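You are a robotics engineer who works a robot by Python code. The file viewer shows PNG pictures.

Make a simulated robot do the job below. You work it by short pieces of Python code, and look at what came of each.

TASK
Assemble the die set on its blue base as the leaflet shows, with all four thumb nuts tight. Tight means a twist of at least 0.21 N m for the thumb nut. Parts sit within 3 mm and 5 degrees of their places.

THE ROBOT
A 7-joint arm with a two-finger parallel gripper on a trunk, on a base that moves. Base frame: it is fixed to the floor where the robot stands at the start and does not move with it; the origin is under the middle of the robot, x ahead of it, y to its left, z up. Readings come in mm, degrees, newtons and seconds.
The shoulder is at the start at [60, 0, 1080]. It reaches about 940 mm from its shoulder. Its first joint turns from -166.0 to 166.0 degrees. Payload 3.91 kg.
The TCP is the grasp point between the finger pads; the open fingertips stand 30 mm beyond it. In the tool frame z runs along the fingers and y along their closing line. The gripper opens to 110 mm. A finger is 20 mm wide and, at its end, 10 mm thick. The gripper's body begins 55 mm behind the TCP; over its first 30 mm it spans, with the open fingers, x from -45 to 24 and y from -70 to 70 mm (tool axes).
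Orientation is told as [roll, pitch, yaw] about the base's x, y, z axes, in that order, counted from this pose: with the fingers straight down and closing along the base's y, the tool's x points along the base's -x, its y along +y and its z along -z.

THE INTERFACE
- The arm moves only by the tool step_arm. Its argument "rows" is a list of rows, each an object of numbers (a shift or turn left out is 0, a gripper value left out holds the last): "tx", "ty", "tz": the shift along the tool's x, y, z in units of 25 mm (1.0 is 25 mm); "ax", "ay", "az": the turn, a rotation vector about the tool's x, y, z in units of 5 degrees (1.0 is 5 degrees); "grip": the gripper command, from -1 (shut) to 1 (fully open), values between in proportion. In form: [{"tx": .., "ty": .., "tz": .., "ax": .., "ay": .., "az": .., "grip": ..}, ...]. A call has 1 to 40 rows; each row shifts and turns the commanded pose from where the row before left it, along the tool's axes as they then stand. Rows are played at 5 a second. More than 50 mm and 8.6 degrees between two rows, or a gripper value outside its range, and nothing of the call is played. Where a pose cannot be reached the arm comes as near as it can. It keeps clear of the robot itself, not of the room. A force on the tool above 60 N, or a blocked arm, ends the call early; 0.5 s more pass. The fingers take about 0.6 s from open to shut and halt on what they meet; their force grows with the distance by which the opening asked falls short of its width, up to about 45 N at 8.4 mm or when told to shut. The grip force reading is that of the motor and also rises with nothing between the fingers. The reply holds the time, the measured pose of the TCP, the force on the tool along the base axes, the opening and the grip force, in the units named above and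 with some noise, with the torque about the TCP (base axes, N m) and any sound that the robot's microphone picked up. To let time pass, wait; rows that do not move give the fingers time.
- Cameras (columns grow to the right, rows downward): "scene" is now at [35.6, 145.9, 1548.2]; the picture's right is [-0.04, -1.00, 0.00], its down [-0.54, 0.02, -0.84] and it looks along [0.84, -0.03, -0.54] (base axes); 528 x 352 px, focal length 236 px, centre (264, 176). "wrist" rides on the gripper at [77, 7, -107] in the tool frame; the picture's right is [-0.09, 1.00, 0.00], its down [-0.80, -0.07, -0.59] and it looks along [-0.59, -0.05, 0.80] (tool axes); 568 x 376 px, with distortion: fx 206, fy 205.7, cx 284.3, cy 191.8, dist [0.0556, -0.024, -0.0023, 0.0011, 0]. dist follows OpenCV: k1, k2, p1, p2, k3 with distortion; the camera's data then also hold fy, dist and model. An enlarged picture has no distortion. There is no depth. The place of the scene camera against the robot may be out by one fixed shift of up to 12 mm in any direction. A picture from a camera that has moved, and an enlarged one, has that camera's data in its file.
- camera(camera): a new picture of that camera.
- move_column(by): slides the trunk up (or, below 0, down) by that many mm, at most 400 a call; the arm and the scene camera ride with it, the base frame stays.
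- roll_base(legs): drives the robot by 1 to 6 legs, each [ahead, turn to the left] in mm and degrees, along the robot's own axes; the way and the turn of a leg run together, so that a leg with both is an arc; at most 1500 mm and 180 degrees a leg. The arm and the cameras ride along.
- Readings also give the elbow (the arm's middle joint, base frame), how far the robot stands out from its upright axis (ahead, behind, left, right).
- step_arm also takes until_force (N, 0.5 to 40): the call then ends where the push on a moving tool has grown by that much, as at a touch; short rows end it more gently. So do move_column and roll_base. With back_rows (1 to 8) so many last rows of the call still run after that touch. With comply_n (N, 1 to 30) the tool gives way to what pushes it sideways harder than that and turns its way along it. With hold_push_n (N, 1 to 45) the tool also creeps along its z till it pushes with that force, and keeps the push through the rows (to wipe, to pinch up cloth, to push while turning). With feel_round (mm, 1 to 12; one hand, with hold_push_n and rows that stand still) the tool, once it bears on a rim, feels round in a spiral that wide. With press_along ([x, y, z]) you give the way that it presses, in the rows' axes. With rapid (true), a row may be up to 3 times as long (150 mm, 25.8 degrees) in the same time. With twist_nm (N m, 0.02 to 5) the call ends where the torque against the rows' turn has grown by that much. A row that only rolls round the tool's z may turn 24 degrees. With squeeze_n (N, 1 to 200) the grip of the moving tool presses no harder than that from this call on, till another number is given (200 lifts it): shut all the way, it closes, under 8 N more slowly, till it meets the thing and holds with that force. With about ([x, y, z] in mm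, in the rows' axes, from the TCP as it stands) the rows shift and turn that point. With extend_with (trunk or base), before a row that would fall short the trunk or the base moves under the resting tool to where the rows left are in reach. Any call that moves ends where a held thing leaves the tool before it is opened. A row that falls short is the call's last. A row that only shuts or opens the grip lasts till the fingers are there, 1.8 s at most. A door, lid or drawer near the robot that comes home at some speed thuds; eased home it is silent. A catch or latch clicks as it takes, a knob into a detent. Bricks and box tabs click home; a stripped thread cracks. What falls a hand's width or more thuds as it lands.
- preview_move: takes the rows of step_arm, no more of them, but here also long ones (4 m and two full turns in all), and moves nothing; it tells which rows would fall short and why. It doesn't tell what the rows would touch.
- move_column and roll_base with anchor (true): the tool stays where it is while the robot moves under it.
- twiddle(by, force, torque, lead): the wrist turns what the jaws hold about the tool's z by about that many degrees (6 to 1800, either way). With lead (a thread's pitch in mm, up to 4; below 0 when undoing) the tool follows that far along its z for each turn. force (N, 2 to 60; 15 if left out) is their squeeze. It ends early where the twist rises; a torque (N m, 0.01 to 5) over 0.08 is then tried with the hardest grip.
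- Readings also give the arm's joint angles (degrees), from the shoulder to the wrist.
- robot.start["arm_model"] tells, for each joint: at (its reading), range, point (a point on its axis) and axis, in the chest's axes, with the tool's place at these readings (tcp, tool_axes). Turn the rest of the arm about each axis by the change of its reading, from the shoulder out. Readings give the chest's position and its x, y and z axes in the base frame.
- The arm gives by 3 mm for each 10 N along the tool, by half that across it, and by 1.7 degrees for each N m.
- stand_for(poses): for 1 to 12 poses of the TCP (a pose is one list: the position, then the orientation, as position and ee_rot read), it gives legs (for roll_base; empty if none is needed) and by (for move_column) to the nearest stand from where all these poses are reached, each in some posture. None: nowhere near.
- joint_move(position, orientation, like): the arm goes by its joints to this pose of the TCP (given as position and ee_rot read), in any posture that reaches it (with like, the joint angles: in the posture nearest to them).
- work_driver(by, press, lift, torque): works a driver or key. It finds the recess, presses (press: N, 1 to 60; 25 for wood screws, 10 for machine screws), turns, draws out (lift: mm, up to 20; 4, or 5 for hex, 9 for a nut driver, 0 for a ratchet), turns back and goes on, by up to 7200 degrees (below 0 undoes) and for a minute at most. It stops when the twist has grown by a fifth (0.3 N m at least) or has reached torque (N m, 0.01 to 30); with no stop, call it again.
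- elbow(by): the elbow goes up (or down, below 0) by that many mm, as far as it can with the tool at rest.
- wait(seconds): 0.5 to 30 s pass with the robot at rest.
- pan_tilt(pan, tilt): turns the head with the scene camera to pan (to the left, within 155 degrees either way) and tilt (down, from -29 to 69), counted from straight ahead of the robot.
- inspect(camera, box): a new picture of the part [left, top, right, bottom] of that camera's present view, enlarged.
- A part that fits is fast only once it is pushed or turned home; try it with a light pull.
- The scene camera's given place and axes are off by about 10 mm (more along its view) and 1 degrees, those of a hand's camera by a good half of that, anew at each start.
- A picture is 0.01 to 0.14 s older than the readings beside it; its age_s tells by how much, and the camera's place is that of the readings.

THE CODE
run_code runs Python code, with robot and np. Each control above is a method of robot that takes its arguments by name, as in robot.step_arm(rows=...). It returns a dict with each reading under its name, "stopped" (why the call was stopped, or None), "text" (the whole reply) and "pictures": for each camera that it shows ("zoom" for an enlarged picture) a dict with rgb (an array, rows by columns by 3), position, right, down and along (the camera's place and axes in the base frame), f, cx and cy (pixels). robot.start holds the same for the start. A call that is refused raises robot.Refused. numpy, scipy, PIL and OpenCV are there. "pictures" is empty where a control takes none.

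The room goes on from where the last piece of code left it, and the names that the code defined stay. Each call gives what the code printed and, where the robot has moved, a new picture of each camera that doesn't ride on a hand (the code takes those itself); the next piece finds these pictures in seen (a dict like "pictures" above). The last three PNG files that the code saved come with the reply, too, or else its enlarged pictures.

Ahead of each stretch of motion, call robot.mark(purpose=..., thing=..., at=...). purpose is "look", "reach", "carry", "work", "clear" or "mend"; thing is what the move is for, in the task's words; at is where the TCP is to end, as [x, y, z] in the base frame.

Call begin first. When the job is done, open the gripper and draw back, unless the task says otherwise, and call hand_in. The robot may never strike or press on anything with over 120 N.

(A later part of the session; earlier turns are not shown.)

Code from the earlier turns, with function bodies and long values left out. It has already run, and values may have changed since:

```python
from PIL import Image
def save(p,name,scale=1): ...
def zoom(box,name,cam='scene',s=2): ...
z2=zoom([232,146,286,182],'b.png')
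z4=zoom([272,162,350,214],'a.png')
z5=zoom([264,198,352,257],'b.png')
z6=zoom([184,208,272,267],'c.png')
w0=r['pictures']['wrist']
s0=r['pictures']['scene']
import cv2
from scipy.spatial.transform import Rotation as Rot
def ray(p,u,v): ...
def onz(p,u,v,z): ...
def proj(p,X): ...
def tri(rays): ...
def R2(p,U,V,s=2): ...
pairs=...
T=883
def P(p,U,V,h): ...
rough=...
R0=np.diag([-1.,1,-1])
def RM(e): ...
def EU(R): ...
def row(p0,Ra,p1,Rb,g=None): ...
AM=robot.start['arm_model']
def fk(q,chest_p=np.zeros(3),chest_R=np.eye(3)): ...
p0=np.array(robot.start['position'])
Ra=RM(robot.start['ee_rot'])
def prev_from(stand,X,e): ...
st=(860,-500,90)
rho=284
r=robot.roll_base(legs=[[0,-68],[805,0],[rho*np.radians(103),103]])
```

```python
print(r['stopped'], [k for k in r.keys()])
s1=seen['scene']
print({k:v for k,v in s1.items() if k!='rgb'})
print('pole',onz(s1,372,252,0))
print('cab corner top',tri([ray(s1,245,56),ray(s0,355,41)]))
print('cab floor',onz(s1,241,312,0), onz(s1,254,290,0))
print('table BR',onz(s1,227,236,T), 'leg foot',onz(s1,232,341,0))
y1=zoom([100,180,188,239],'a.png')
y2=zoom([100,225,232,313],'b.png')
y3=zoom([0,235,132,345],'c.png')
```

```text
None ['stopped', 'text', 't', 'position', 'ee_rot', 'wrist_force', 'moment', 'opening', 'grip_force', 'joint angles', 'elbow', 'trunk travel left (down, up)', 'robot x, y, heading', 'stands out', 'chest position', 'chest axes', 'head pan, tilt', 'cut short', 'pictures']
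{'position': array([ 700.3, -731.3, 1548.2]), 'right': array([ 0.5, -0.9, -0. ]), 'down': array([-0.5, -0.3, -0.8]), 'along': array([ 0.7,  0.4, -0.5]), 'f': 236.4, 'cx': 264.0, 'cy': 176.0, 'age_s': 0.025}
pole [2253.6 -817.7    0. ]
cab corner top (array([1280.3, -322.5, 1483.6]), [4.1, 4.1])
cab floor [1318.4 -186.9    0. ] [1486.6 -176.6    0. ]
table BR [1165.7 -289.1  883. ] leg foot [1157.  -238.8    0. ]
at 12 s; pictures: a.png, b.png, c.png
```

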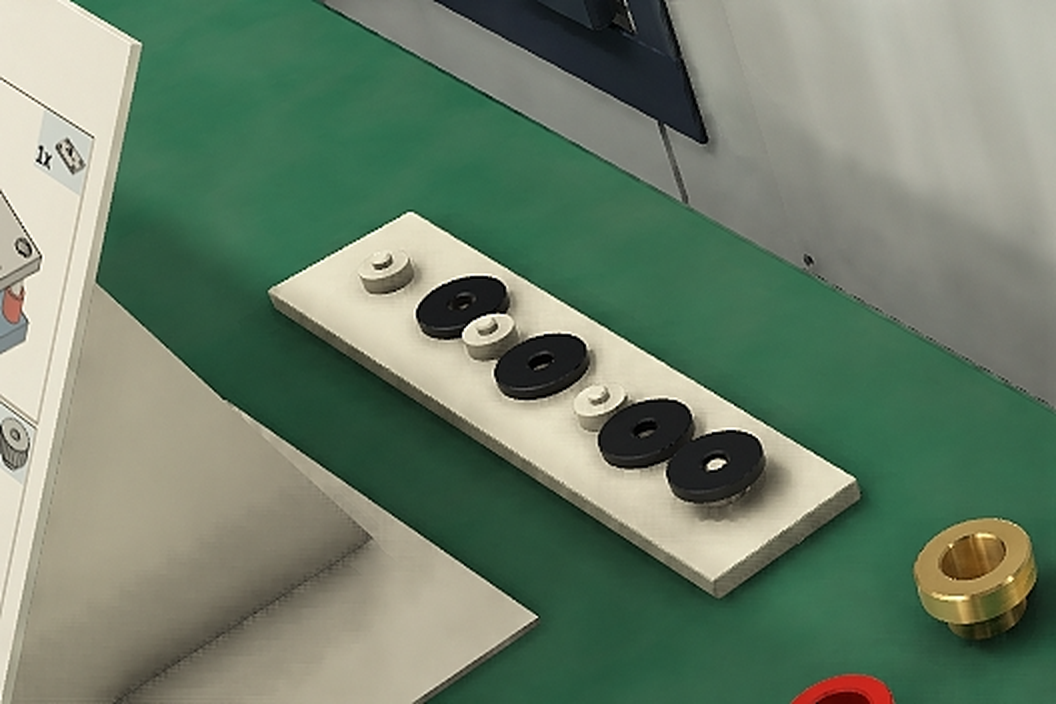

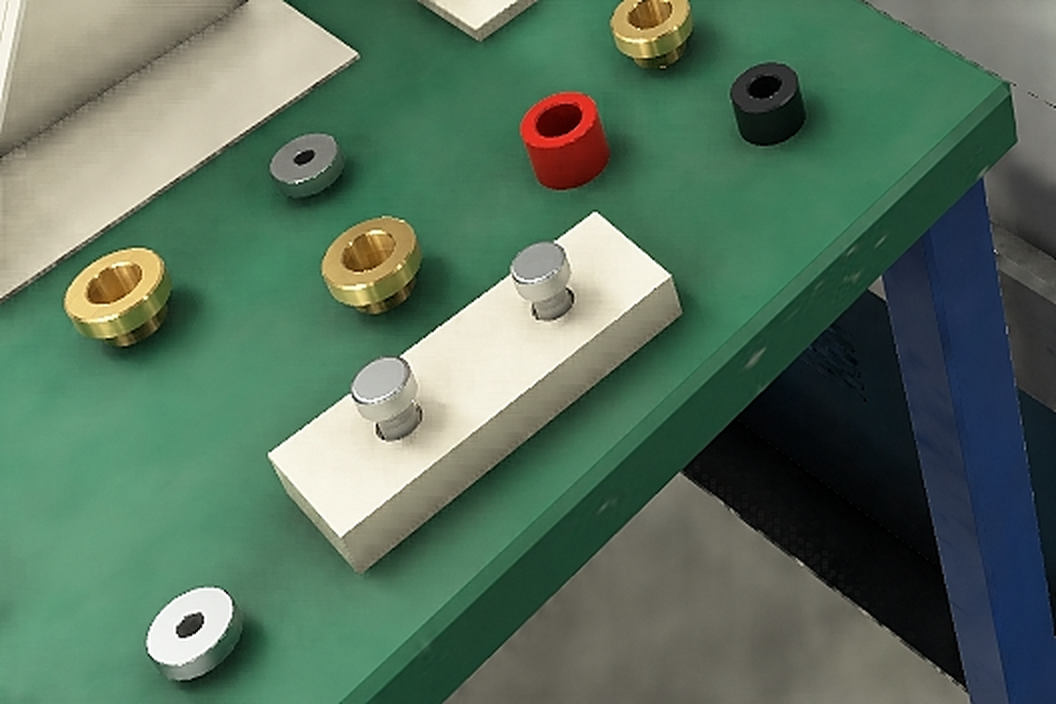

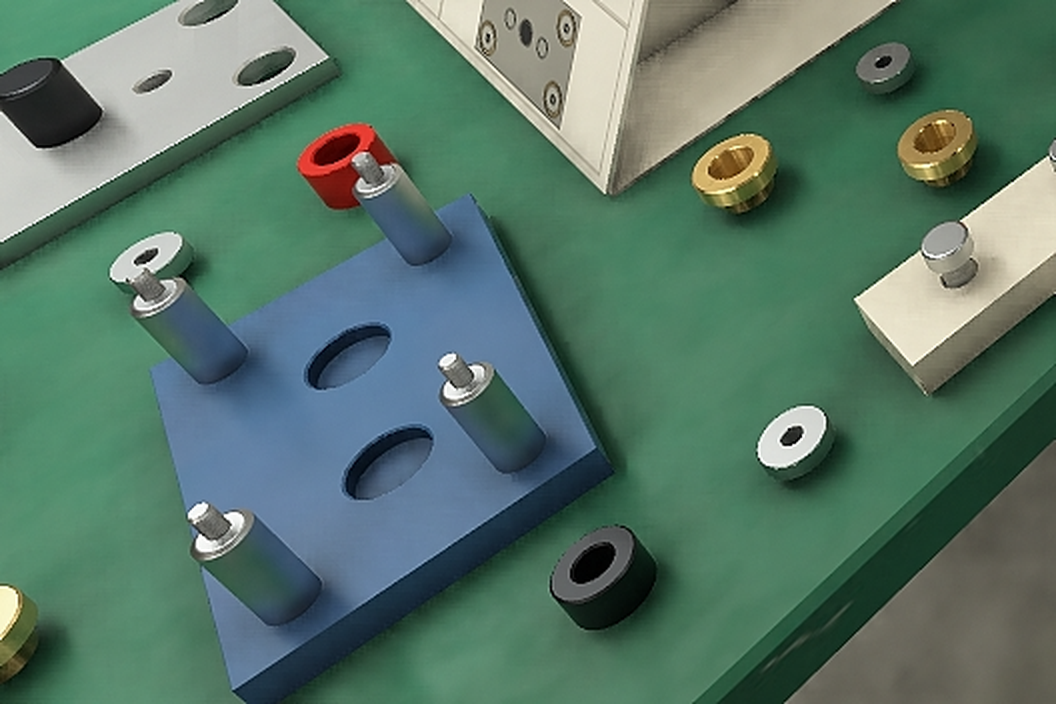

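```python
from scipy.optimize import least_squares
OBS=[]  # (name, cam, pic, u, v)
def ob(name,cam,p,U,V,s=2): OBS.append((name,cam,{k:v for k,v in p.items() if k!='rgb'},U/s,V/s))
for k,v in pairs.items():
    ob(k,'s',*v[0]); ob(k,'w',*v[1])
for a in [('bush_far',z4,439,145),('black_far',z4,647,149),('red_far',z4,523,237),('nut_far',z4,294,381),('bush_mid',z4,533,389),('bush_near',z4,338,514),('punch_far',z4,779,287),('punch_near',z4,808,402),
 ('nut_r',z5,860,153),('black_r',z5,884,291),('red_l1',z6,851,107),('nut_l',z6,779,306),('rackFR',z4,241,263),('rackBR',z4,232,165),('leafBR',z4,166,655),
 ('pocketL',z5,296,338),('pocketR',z5,524,361),('bFL',z5,83,462),('base_c_top',z5,732,537),('bBR',z5,710,245),('bBL',z5,131,188),
 ('hFLt',z4,729,535),('hFRt',z4,901,541),('hFRb',z4,890,600),('hBLt',z4,680,281),('hBRt',z4,832,287),
 ('studBL',z5,196,80),('studFL',z5,169,251),('studBR',z5,667,124),('studFR',z5,677,304),('plate_BR',z6,580,87),
 ('bush_far',y1,974,556),('bush_far',y2,651,12),('black_far',y2,765,85),('red_far',y2,560,119),('nut_far',y2,305,157),('bush_mid',y2,370,251),('bush_near',y2,115,284),('punch_far',y2,539,262),('punch_near',y2,383,381),
 ('nut_r',y2,190,626),('nut_r',y3,792,435),('black_r',y3,592,563),('red_l1',y3,336,149),('nut_l',y3,148,256),('rackFR',y1,720,597),('rackBR',y1,857,479),('leafBR',y3,610,193),
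 ('pocketL',y3,348,356),('pocketR',y3,388,462),('bFL',y3,150,370),('base_c_top',y3,232,690),('bBR',y3,598,443),('bBL',y3,472,194),
 ('hFLt',y2,269,455),('hFRt',y2,341,537),('hFRb',y2,361,573),('hBLt',y2,597,212),('hBRt',y2,671,275),
 ('studBL',y3,361,158),('studFL',y3,141,276),('studBR',y3,449,360),('studFR',y3,199,511),('plate_BR',y3,331,56),('knob',y3,24,76)]:
    ob(a[0],'s',*a[1:])
def corr(p,c):
    # c: rotvec (deg) and shift (mm) in the camera's own axes
    C=np.array([p['right'],p['down'],p['along']],float).T
    U,_,Vt=np.linalg.svd(C);C=U@Vt
    C2=C@Rot.from_rotvec(np.radians(c[:3])).as_matrix()
    q=dict(p);q['right'],q['down'],q['along']=C2.T;q['position']=np.array(p['position'])+C@c[3:6]
    return q
def BA(OBS,verbose=True):
    names=sorted({o[0] for o in OBS})
    X0={n:tri([ray(o[2],o[3],o[4]) for o in OBS if o[0]==n])[0] for n in names}
    x0=np.concatenate([np.zeros(12)]+[X0[n] for n in names])
    def f(x):
        res=[x[0:3]/1.0,x[3:6]/10,x[6:9]/0.6,x[9:12]/5]
        for n,cam,p,u,v in OBS:
            q=corr(p,x[0:6] if cam=='s' else x[6:12]);i=12+3*names.index(n)
            res.append((proj(q,x[i:i+3])[0]-[u,v])/1.0)
        return np.concatenate(res)
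    s=least_squares(f,x0,loss='soft_l1')
    x=s.x
    if verbose: print('scene',x[:6],'wrist',x[6:12],'rms',np.sqrt(np.mean(s.fun[12:]**2)))
    return x[:6],x[6:12],{n:x[12+3*i:15+3*i] for i,n in enumerate(names)}
np.set_printoptions(precision=2,suppress=True)
cs,cw,PT=BA(OBS)
for k,v in PT.items(): print(k,v)
```

```text
scene [ -0.46  -0.79   0.26  -0.83  -5.18 -18.66] wrist [ 0.04 -0.23 -0.04  0.39 -0.1   3.05] rms 0.2786004085425331
bBL [780.35  88.02 878.09]
bBR [ 743.47 -110.83  878.62]
bFL [651.23 111.84 879.01]
base_c_bot [612.19 -87.05 859.88]
base_c_top [614.04 -86.92 878.81]
black_far [1089.26 -174.69  881.96]
black_r [ 715.21 -163.29  881.48]
bush_far [1093.41  -92.29  883.83]
bush_mid [929.71 -97.81 883.84]
bush_near [861.98 -18.68 884.17]
hBLt [ 995.75 -165.77  882.89]
hBRt [ 988.81 -220.57  883.53]
hFLt [ 848.09 -147.61  882.11]
hFRb [ 841.69 -203.42  857.86]
hFRt [ 841.39 -203.18  883.16]
knob [684.32 337.95 914.37]
leafBL [838.51 460.66 861.81]
leafBR [821.25  42.77 860.34]
nut_far [950.79 -16.2  874.47]
nut_l [674.94 195.24 874.21]
nut_r [ 793.08 -178.54  873.93]
nut_top [ 552.12 -109.31  873.8 ]
plate_BL [786.41 400.16 873.7 ]
plate_BR [784.3  269.51 872.85]
plate_FL [585.17 405.89 872.65]
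plate_FLb [584.64 406.08 857.72]
plate_FR [581.26 275.16 873.09]
pocketL [703.72  37.83 878.74]
pocketR [690.   -36.41 878.84]
punch_far [ 953.4  -187.91  909.12]
punch_near [ 884.54 -180.08  908.98]
rackBR [1107.77  -12.25  867.69]
rackFR [1049.52   -9.41  859.36]
red2_top [569.16 167.66 886.78]
red_far [1021.69 -111.72  886.91]
red_l1 [754.58 171.66 886.93]
red_top [ 605.25 -178.66  886.47]
studBL [752.39  69.09 950.94]
studBR [724.01 -83.22 950.76]
studFL [671.19  84.24 949.94]
studFR [641.72 -67.7  950.66]
tablecorner [ 499.73 -225.32  856.89]
at 12 s; pictures: none, as the robot has not moved
```

```python
q1=corr(y2,cs)
print('edge',onz(q1,1012/2,92/2,856),onz(q1,360/2,700/2,856), 'shelf',onz(q1,683/2,472/2,380),onz(q1,968/2,692/2,380))
q1=corr(y1,cs)
for U,V,h in [(462,300,873),(541,360,873),(646,427,873),(716,461,881),(383,259,880),(488,324,880),(600,394,880)]: print(onz(q1,U/2,V/2,h))
print('leaf top corner',tri([ray(corr(y1,cs),141/2,43/2),ray(corr(z2,cs),1025/2,-60/2)]), tri([ray(corr(y1,cs),141/2,43/2),ray(corr(s0,cs),285,142)]))
r=robot.roll_base(legs=[[150*np.radians(57),57]])
print(r['text'])
```

```text
edge [1164.3  -261.64  856.  ] [ 811.85 -243.85  856.  ] shelf [1103.76   33.68  380.  ] [1091.76 -226.92  380.  ]
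[1093.47  191.38  873.  ]
[1087.24  134.66  873.  ]
[1083.8    69.67  873.  ]
[1080.6    24.11  881.  ]
[1088.8   230.55  880.  ]
[1085.77  160.93  880.  ]
[1082.51   90.89  880.  ]
leaf top corner (array([ 970.62,   36.51, 1119.56]), [0.7, 0.7]) (array([ 970.02,   33.63, 1122.72]), [0.7, 0.7])
t: 14.4
position: [1044.9, -438.2, 1174.3]
ee_rot: [0.0, 0.0, 88.7]
wrist_force: [-0.1, 0.3, -0.7]
moment: [0.01, -0.02, 0.01]
opening: 110.0
grip_force: 0.0
joint angles: [-20.3, -12.5, -52.6, 116.5, -10.4, 71.4, -28.2]
elbow: [869.6, -733.9, 1457.7]
trunk travel left (down, up): [-525.0, 85.0]
robot x, y, heading: [821.4, -745.3, 88.6]
stands out: [366.0, 254.0, 258.0, 288.0]
chest position: [821.0, -747.8, 1078.6]
chest axes: [[0.022, 0.9998, 0.0001], [-0.9998, 0.022, 0.0001], [0.0001, -0.0001, 1.0]]
head pan, tilt: [-2.1, 32.5]
at 14 s; pictures: scene
```

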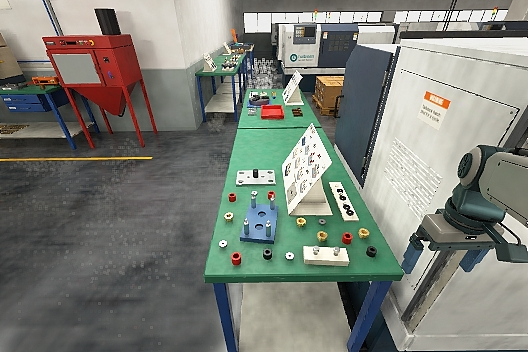

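```python
s2=seen['scene']
x1=zoom([212,165,300,250],'a.png')
x2=zoom([278,165,378,235],'b.png')
x3=zoom([280,210,400,290],'c.png')
```

```text
at 14 s; pictures: a.png, b.png, c.png
```

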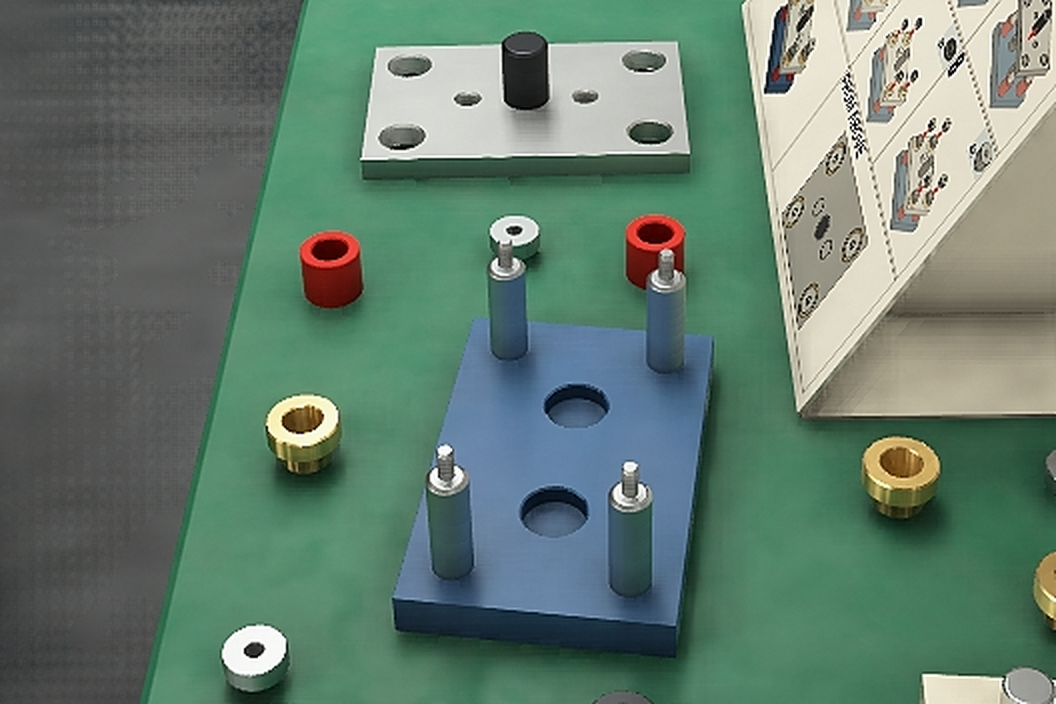

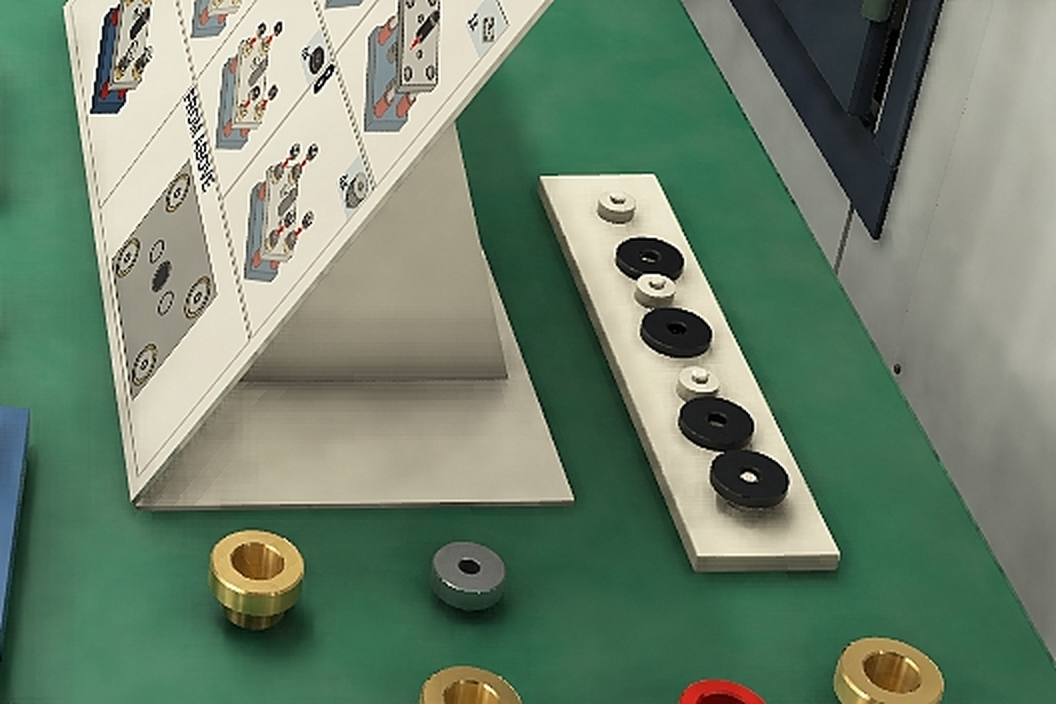

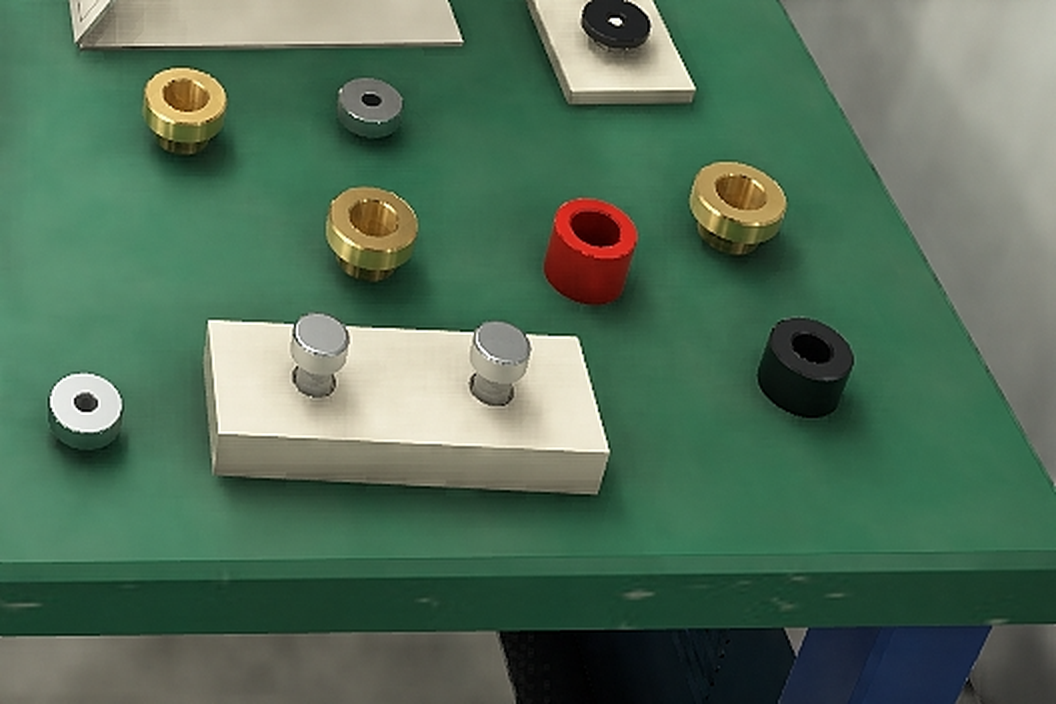

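```python
for a in [('knob',x1,525,42),('plate_FR',x1,361,159),('plate_BR',x1,691,154),('plate_BL',x1,678,42),('plate_FL',x1,377,47),('red2_top',x1,331,246),('nut_l',x1,514,230),('red_l1',x1,656,229),
 ('studFL',x1,504,244),('studBL',x1,667,254),('studFR',x1,444,451),('studBR',x1,630,467),('pocketL',x1,576,405),('pocketR',x1,555,511),('bFL',x1,473,320),('bBL',x1,714,337),('bBR',x1,676,627),('base_c_top',x1,393,598),
 ('bush_f',x1,303,416),('bush_f',z5,375,668),('nut_top',x1,254,649),('bush_near',x1,901,460),('bush_near',x3,185,94),('nut_far',x3,371,99),('bush_mid',x3,372,216),('red_far',x3,595,227),('bush_far',x3,739,191),('black_far',x3,810,347),
 ('punch_near',x3,320,335),('punch_far',x3,501,343),('nut_r',x3,85,402),('hFLt',x3,208,320),('hBLt',x3,579,337),('hBRt',x3,609,451),('hFRt',x3,218,434),('hFRb',x3,216,474),('rackFR',x2,696,571),('rackBR',x2,839,554),('leafBR',x2,133,503),
 ('w4',x2,651,256),('w3',x2,677,328),('w2',x2,717,419),('w1',x2,749,475),('w4',y1,462,300),('w3',y1,541,360),('w2',y1,646,427),('w1',y1,716,461),
 ('peg4',x2,617,200),('peg3',x2,656,285),('peg2',x2,700,377),('peg4',y1,383,259),('peg3',y1,488,324),('peg2',y1,600,394),('rackL',x2,540,176),('rackL',y1,269,291),('rackL2',x2,653,175),('rackL2',y1,410,211),('footBR',x2,574,500),('footBR',y1,538,618)]:
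    ob(a[0],'s',*a[1:])
cs,cw,PT=BA(OBS)
for k,v in PT.items(): print(k,v)
q1=corr(x3,cs); print('edge',onz(q1,100/2,562/2,PT['hFRb'][2]),onz(q1,1000/2,551/2,PT['hFRb'][2]))
r=robot.roll_base(legs=[[258,1.4]]); print(r['text'])
r=robot.move_column(by=-110); print(r['text'])
r=robot.pan_tilt(pan=-14,tilt=48); print(r['text'])
```

```text
scene [ -0.61  -0.8    0.14   4.24  -2.75 -24.32] wrist [ 0.28 -0.32 -0.15 -6.64 -3.44  0.14] rms 0.3645327778556715
bBL [776.26  82.78 873.63]
bBR [ 739.27 -117.33  874.26]
bFL [646.46 106.38 874.33]
base_c_bot [607.66 -93.54 855.72]
base_c_top [609.49 -93.38 874.81]
black_far [1086.63 -180.8   877.31]
black_r [ 711.07 -169.88  877.63]
bush_f [559.39  25.22 880.31]
bush_far [1090.85  -97.91  879.21]
bush_mid [ 926.13 -103.63  879.75]
bush_near [858.26 -24.21 880.06]
footBR [1003.05   17.67  866.43]
hBLt [ 993.29 -171.94  878.44]
hBRt [ 986.26 -227.02  879.2 ]
hFLt [ 844.54 -153.94  877.93]
hFRb [ 838.44 -210.1   853.57]
hFRt [ 837.89 -209.91  878.91]
knob [679.74 333.9  909.73]
leafBL [835.16 457.79 855.6 ]
leafBR [817.19  37.47 856.28]
nut_far [947.6  -21.77 869.74]
nut_l [670.11 190.35 869.73]
nut_r [ 789.34 -185.17  869.79]
nut_top [ 547.46 -115.96  869.79]
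peg2 [1078.48   83.31  877.01]
peg3 [1073.7   135.82  889.85]
peg4 [1078.75  209.37  886.05]
plate_BL [783.04 397.01 867.75]
plate_BR [780.19 265.18 867.68]
plate_FL [579.95 402.16 867.93]
plate_FLb [579.37 402.33 852.89]
plate_FR [576.09 270.65 868.63]
pocketL [699.37  32.23 874.49]
pocketR [685.79 -42.47 874.6 ]
punch_far [ 950.41 -194.24  904.93]
punch_near [ 880.99 -186.43  904.99]
rackBR [1105.34  -17.5   862.82]
rackFR [1046.99  -14.81  854.29]
rackL [1055.95  257.28  867.02]
rackL2 [1108.31  241.78  876.6 ]
red2_top [564.39 162.78 882.51]
red_far [1018.8  -117.54  882.47]
red_l1 [750.42 166.93 882.56]
red_top [ 600.95 -185.67  882.57]
studBL [748.38  63.77 946.81]
studBR [719.91 -89.34 947.07]
studFL [666.43  78.82 945.82]
studFR [637.18 -73.92 947.05]
tablecorner [ 494.78 -232.77  853.15]
w1 [1079.38   21.7   873.49]
w2 [1078.1    58.43  873.34]
w3 [1074.53  108.    885.31]
w4 [1076.48  154.31  891.94]
edge [ 787.35 -246.46  853.57] [1130.88 -260.7   853.57]
t: 20.8
position: [1039.7, -177.4, 1174.3]
ee_rot: [0.1, 0.0, 89.9]
wrist_force: [0.1, 0.1, -0.5]
moment: [-0.01, 0.01, 0.02]
opening: 110.0
grip_force: 0.1
joint angles: [-20.3, -12.5, -52.6, 116.5, -10.4, 71.4, -28.3]
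elbow: [870.4, -475.3, 1455.4]
trunk travel left (down, up): [-525.0, 85.0]
robot x, y, heading: [821.4, -496.3, 89.7]
stands out: [367.0, 253.0, 258.0, 287.0]
chest position: [823.2, -491.7, 1081.8]
chest axes: [[0.0014, 1.0, 0.0], [-1.0, 0.0014, 0.0], [0.0, 0.0, 1.0]]
head pan, tilt: [-2.1, 32.5]
stops so far: 1
stopped in leg 1: the robot was blocked (the scanner: something stands in the base's way); the commanded pose is now the measured one
t: 22.7
position: [1040.6, -178.6, 1065.2]
ee_rot: [0.1, 0.0, 89.9]
wrist_force: [0.4, -0.1, 0.0]
moment: [0.02, 0.0, -0.01]
opening: 110.0
grip_force: 0.1
joint angles: [-20.3, -12.5, -52.5, 116.4, -10.4, 71.5, -28.3]
elbow: [869.7, -475.9, 1345.1]
trunk travel left (down, up): [-415.0, 195.0]
robot x, y, heading: [821.4, -496.2, 89.7]
stands out: [367.0, 253.0, 258.0, 288.0]
chest position: [822.2, -492.6, 970.6]
chest axes: [[0.0015, 1.0, 0.0], [-1.0, 0.0015, 0.0], [0.0, 0.0, 1.0]]
head pan, tilt: [-2.1, 32.5]
stops so far: 1
t: 23.9
position: [1040.6, -178.7, 1064.9]
ee_rot: [0.1, 0.0, 89.9]
wrist_force: [-0.5, -0.3, 0.2]
moment: [0.0, 0.02, -0.02]
opening: 110.0
grip_force: 0.0
joint angles: [-20.3, -12.4, -52.6, 116.5, -10.4, 71.5, -28.3]
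elbow: [869.7, -475.9, 1345.1]
trunk travel left (down, up): [-415.0, 195.0]
robot x, y, heading: [821.4, -496.2, 89.7]
stands out: [367.0, 253.0, 258.0, 288.0]
chest position: [822.2, -492.6, 970.6]
chest axes: [[0.0015, 1.0, 0.0], [-1.0, 0.0015, 0.0], [0.0, 0.0, 1.0]]
head pan, tilt: [-14.1, 47.9]
stops so far: 1
at 24 s; pictures: scene
```

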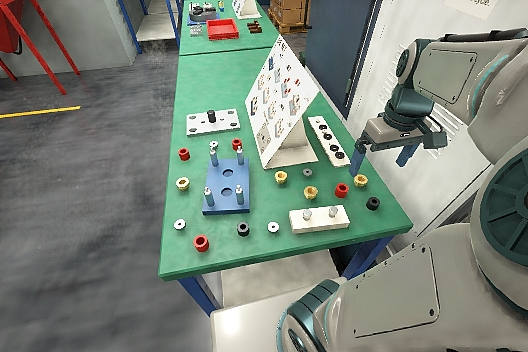

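```python
s3=seen['scene']
w1=robot.camera(camera='wrist')['pictures']['wrist']; save(w1,'a.png',2)
v1=zoom([170,138,290,218],'b.png')
v2=zoom([268,160,388,240],'c.png')
```

```text
at 24 s; pictures: a.png, b.png, c.png
```

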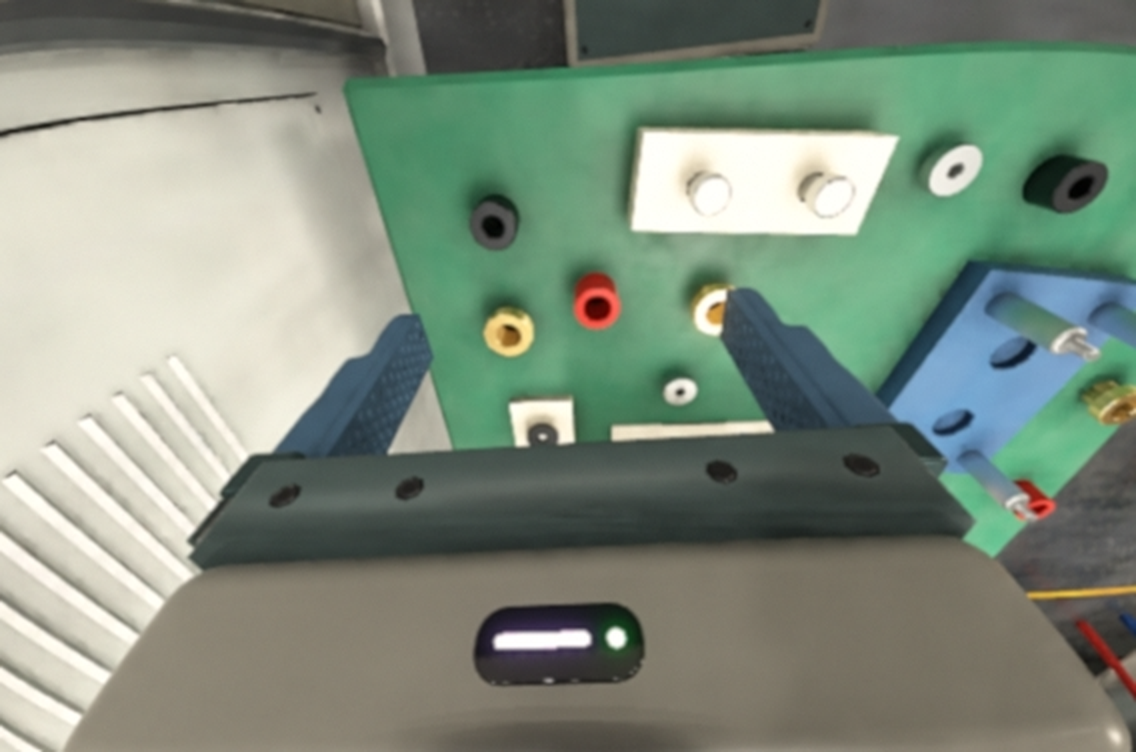

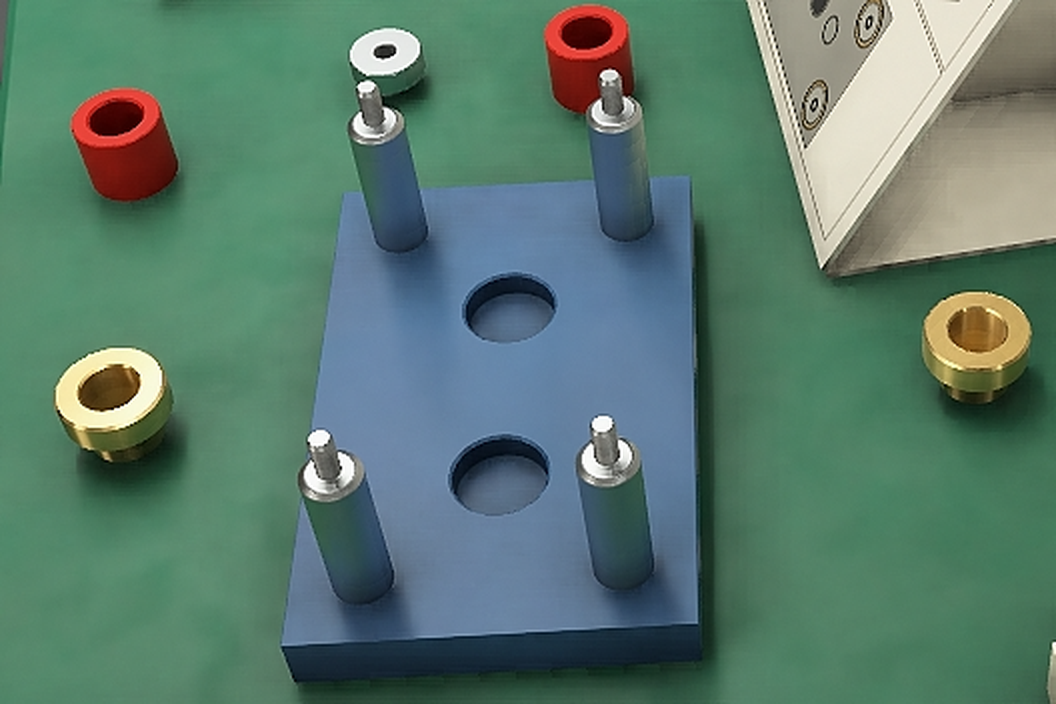

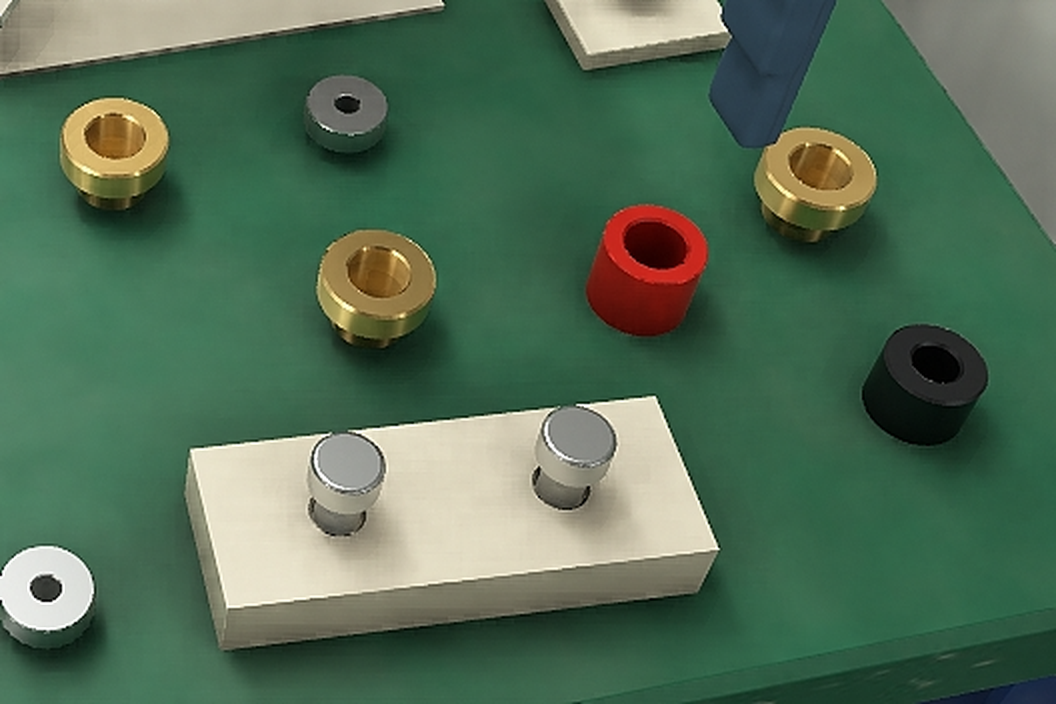

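```python
np.set_printoptions(precision=4,suppress=True)
for i in range(4):
    p=robot.camera(camera='wrist')['pictures']['wrist']; print(p['position'],p['along'],p['right'])
for i in range(2):
    p=robot.inspect(camera='wrist',box=[200,80,295,143])['pictures']['zoom']; print(p['position'],p['along'],p['f'],p['cx'],p['cy'],p['rgb'].shape)
for i in range(2):
    p=robot.camera(camera='scene')['pictures']['scene']; print(p['position'],p['along'],p['right'])
np.set_printoptions(precision=2,suppress=True)
from scipy.ndimage import map_coordinates, gaussian_filter
def look(cam,X,mm=30,c=None):
    p=robot.camera(camera=cam)['pictures'][cam]
    c=(cs if cam=='scene' else cw) if c is None else c
    q=corr(p,c);uv=proj(q,X)[0];H,W=p['rgb'].shape[:2]
    d=(np.array(X)-q['position'])@q['along']
    h=max(mm*p['f']/d*1.15,H/12);w=h*W/H
    if d<0 or not(0<uv[0]<W and 0<uv[1]<H): return None
    l=min(max(uv[0]-w,0),W-2*w);t=min(max(uv[1]-h,0),H-2*h)
    z=robot.inspect(camera=cam,box=[float(max(l,0)),float(max(t,0)),float(min(l+2*w,W)),float(min(t+2*h,H))])['pictures']['zoom']
    return z
def rect(q,C,half=30,res=0.15):
    # top view of the plane z=C[2] round C; x to the right, y up
    n=int(2*half/res)+1;g=np.linspace(-half,half,n)
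    xx,yy=np.meshgrid(g,-g);Pn=np.stack([xx.ravel()+C[0],yy.ravel()+C[1],np.full(n*n,C[2])],1)
    uv=proj(q,Pn)-0.5
    return cv2.remap(np.asarray(q['rgb']).astype(np.uint8),uv[:,0].reshape(n,n).astype(np.float32),uv[:,1].reshape(n,n).astype(np.float32),cv2.INTER_CUBIC)
def edges(q,C,r,w,ang,img):
    s=np.arange(-w,w+1e-6,0.05)
    Pn=np.stack([C[0]+np.outer(np.cos(ang),r+s),C[1]+np.outer(np.sin(ang),r+s),np.full((len(ang),len(s)),C[2])],-1)
    uv=proj(q,Pn.reshape(-1,3))-0.5
    v=np.stack([map_coordinates(img[...,k],[uv[:,1],uv[:,0]],order=1,mode='nearest') for k in range(3)],-1).reshape(len(ang),len(s),3)
    g=np.linalg.norm(gaussian_filter(v,(0.7,2.5,0),order=(0,1,0),mode='nearest'),axis=-1)
    i=g[:,2:-2].argmax(1)+2
    return Pn[np.arange(len(ang)),i,:2],g[np.arange(len(ang)),i]
def fitc(q,C,r,ws=(2.5,1.2,0.7),arc=(0,360),fixr=False):
    C=np.array(C,float);img=np.sqrt(np.asarray(q['rgb']).astype(float))*16
    ang=np.radians(np.concatenate([np.arange(a,b,3.) for a,b in (arc if isinstance(arc[0],(tuple,list)) else [arc])]))
    for w in ws:
        E,g=edges(q,C,r,w,ang,img);wt=np.minimum(g/np.median(g),1.5)**.5
        f=lambda x:(np.hypot(E[:,0]-x[0],E[:,1]-x[1])-(r if fixr else x[2]))*wt
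        s=least_squares(f,[C[0],C[1],r],loss='cauchy',f_scale=max(w/8,0.1))
        C[:2]=s.x[:2]
        if not fixr: r=s.x[2]
    return C,r,float(np.mean(np.abs(s.fun)<0.25))
def tile(q,C,circles=(),half=30,res=0.15,label=''):
    im=rect(q,C,half,res).copy()
    for c,r in circles:
        for a in np.radians(np.arange(0,360,10)):
            cv2.circle(im,(int(round((c[0]+r*np.cos(a)-C[0]+half)/res)),int(round((C[1]-c[1]-r*np.sin(a)+half)/res))),1,(255,0,255),-1)
    cv2.putText(im,label,(4,16),0,0.55,(255,255,0),1,cv2.LINE_AA)
    return im
def sheet(ims,name,n=4):
    ims=list(ims)
    while len(ims)%n and len(ims)>n: ims.append(np.zeros_like(ims[0]))
    Image.fromarray(np.vstack([np.hstack(ims[i:i+n]) for i in range(0,len(ims),n)])).save(name)
W1={};S3={};ims=[];ims2=[]
for k in ['black_far','red_far','bush_far','nut_far','punch_far','punch_near','nut_r','black_r','pocketR','pocketL','studBR','w1']:
    z=look('wrist',PT[k])
    if z is not None: W1[k]=z; ims.append(tile(corr(z,cw),PT[k],res=0.2,label=k))
sheet(ims,'a.png')
for k in ['black_far','red_far','bush_far','bush_mid','bush_near','bush_f','nut_far','punch_far','punch_near','nut_r','black_r','pocketR','pocketL','studBR','studBL','studFR','studFL','w1','red_top','red2_top','red_l1','nut_top','nut_l','knob']:
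    z=look('scene',PT[k])
    if z is not None: S3[k]=z; ims2.append(tile(corr(z,cs),PT[k],res=0.25,label=k))
sheet(ims2,'b.png',6)
```

```text
[1033.4 -255.2 1172.7] [ 0.0529  0.5918 -0.8043] [-0.9959  0.0901  0.0007]
[1033.4 -255.2 1172.7] [ 0.0529  0.5918 -0.8043] [-0.9959  0.0901  0.0007]
[1033.4 -255.2 1172.7] [ 0.0529  0.5918 -0.8043] [-0.9959  0.0901  0.0007]
[1033.4 -255.2 1172.7] [ 0.0529  0.5918 -0.8043] [-0.9959  0.0901  0.0007]
[1033.4 -255.2 1172.7] [ 0.0529  0.5918 -0.8043] 1244.2 503.7 666.0 (377, 568, 3)
[1033.4 -255.2 1172.7] [ 0.0529  0.5918 -0.8043] 1244.2 503.7 666.0 (377, 568, 3)
[ 696.1 -474.4 1409.8] [ 0.1638  0.6495 -0.7425] [ 0.9696 -0.2446  0.    ]
[ 696.1 -474.4 1409.8] [ 0.1638  0.6495 -0.7425] [ 0.9696 -0.2446  0.    ]
at 24 s; pictures: a.png, b.png
```

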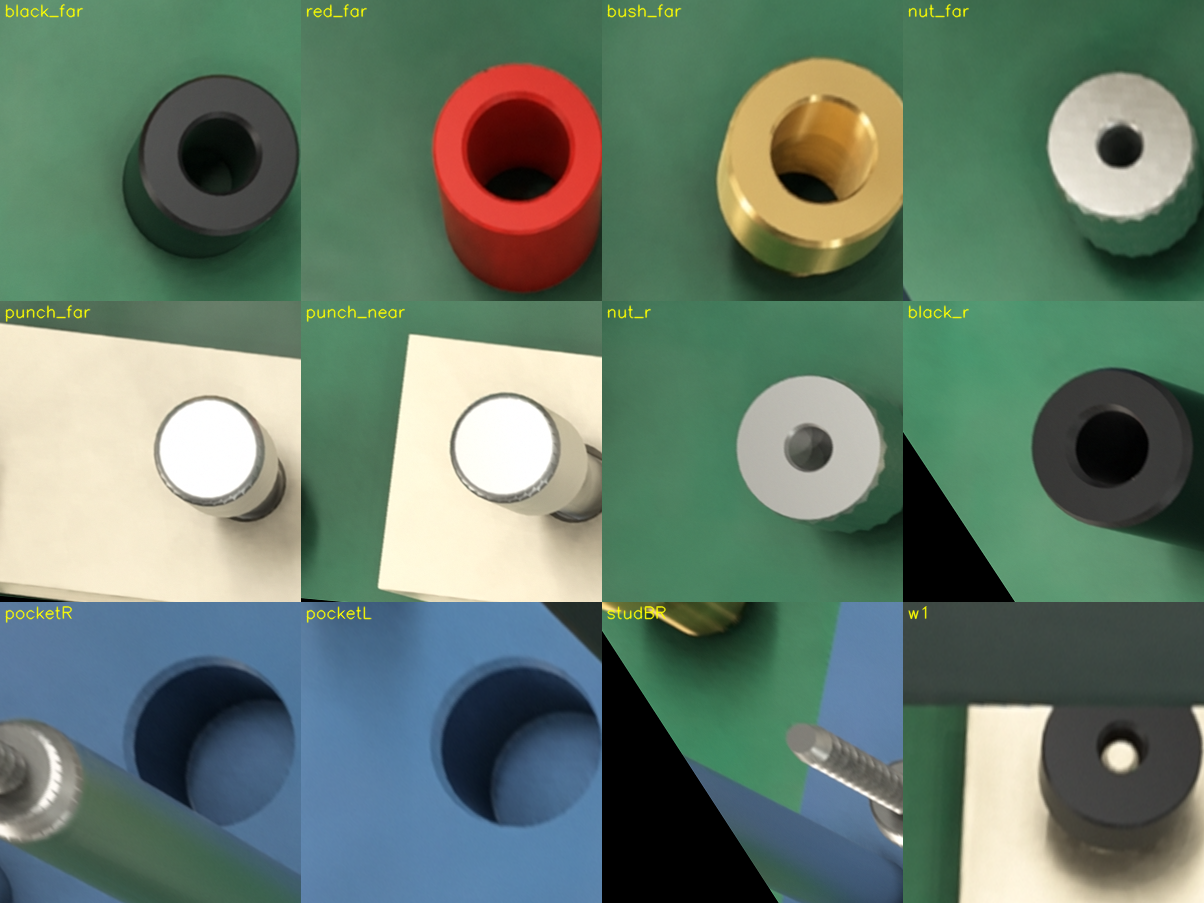

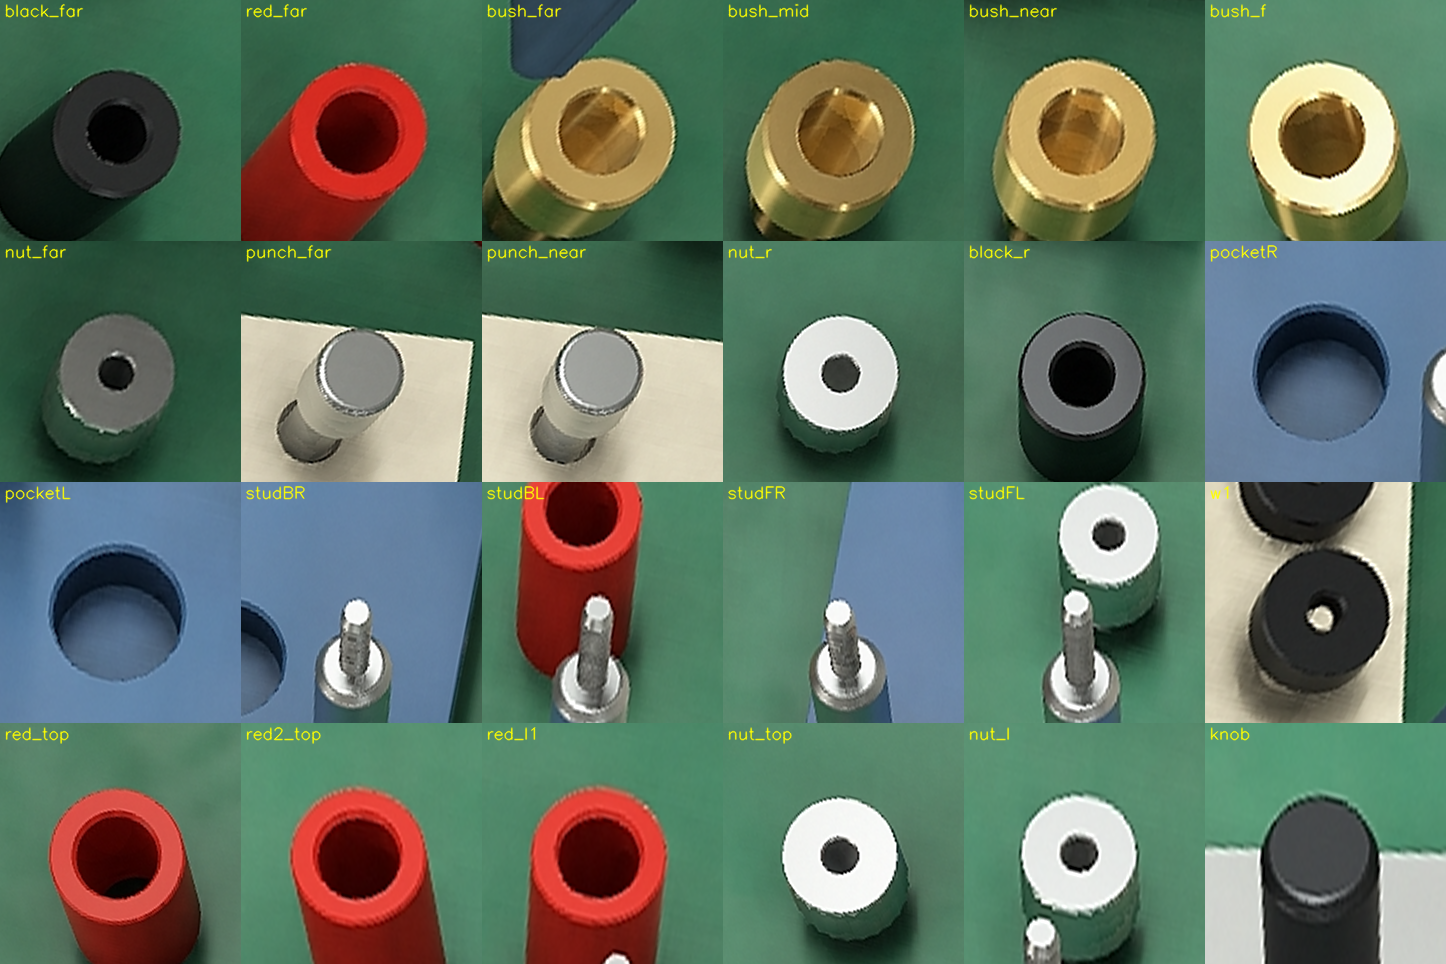

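```python
f1=zoom([140,148,245,232],'a.png','wrist')
f2=zoom([340,136,445,220],'b.png','wrist')
st=r
Rt=RM(st['ee_rot']);pt=np.array(st['position'])
def toolcam(p,pt,Rt):
    q=dict(p);q['position']=Rt.T@(np.array(p['position'])-pt)
    for k in('right','down','along'): q[k]=Rt.T@np.array(p[k])
    return q
np.set_printoptions(precision=4)
tc=toolcam(w1,pt,Rt);print(tc['position'],tc['right'],tc['down'],tc['along'])
tc=toolcam(w0,np.array(robot.start['position']),RM(robot.start['ee_rot']));print(tc['position'],tc['right'],tc['down'],tc['along'])
np.set_printoptions(precision=2)
for f,sg in((f1,-1),(f2,1)):
    print(2*proj(toolcam(f,pt,Rt),[[x,sg*y,z] for x,y,z in[(10,55,30),(-10,55,30),(10,65,30),(10,55,0),(-10,55,0),(10,55,-30)]]))
```

```text
[  76.5124    7.2546 -107.7875] [-0.0884  0.9961  0.001 ] [-0.8012 -0.0706 -0.5942] [-0.5919 -0.0533  0.8042]
[  77.9       8.7883 -107.8848] [-0.0856  0.9963  0.0017] [-0.8009 -0.0679 -0.595 ] [-0.5927 -0.0524  0.8037]
[[704.95 100.03]
 [773.09 300.35]
 [587.58 109.52]
 [578.58 300.71]
 [668.95 518.43]
 [394.26 593.4 ]]
[[287.33  96.74]
 [257.88 313.24]
 [415.56  86.37]
 [418.55 286.32]
 [372.37 524.84]
 [613.48 567.94]]
at 24 s; pictures: a.png, b.png
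```

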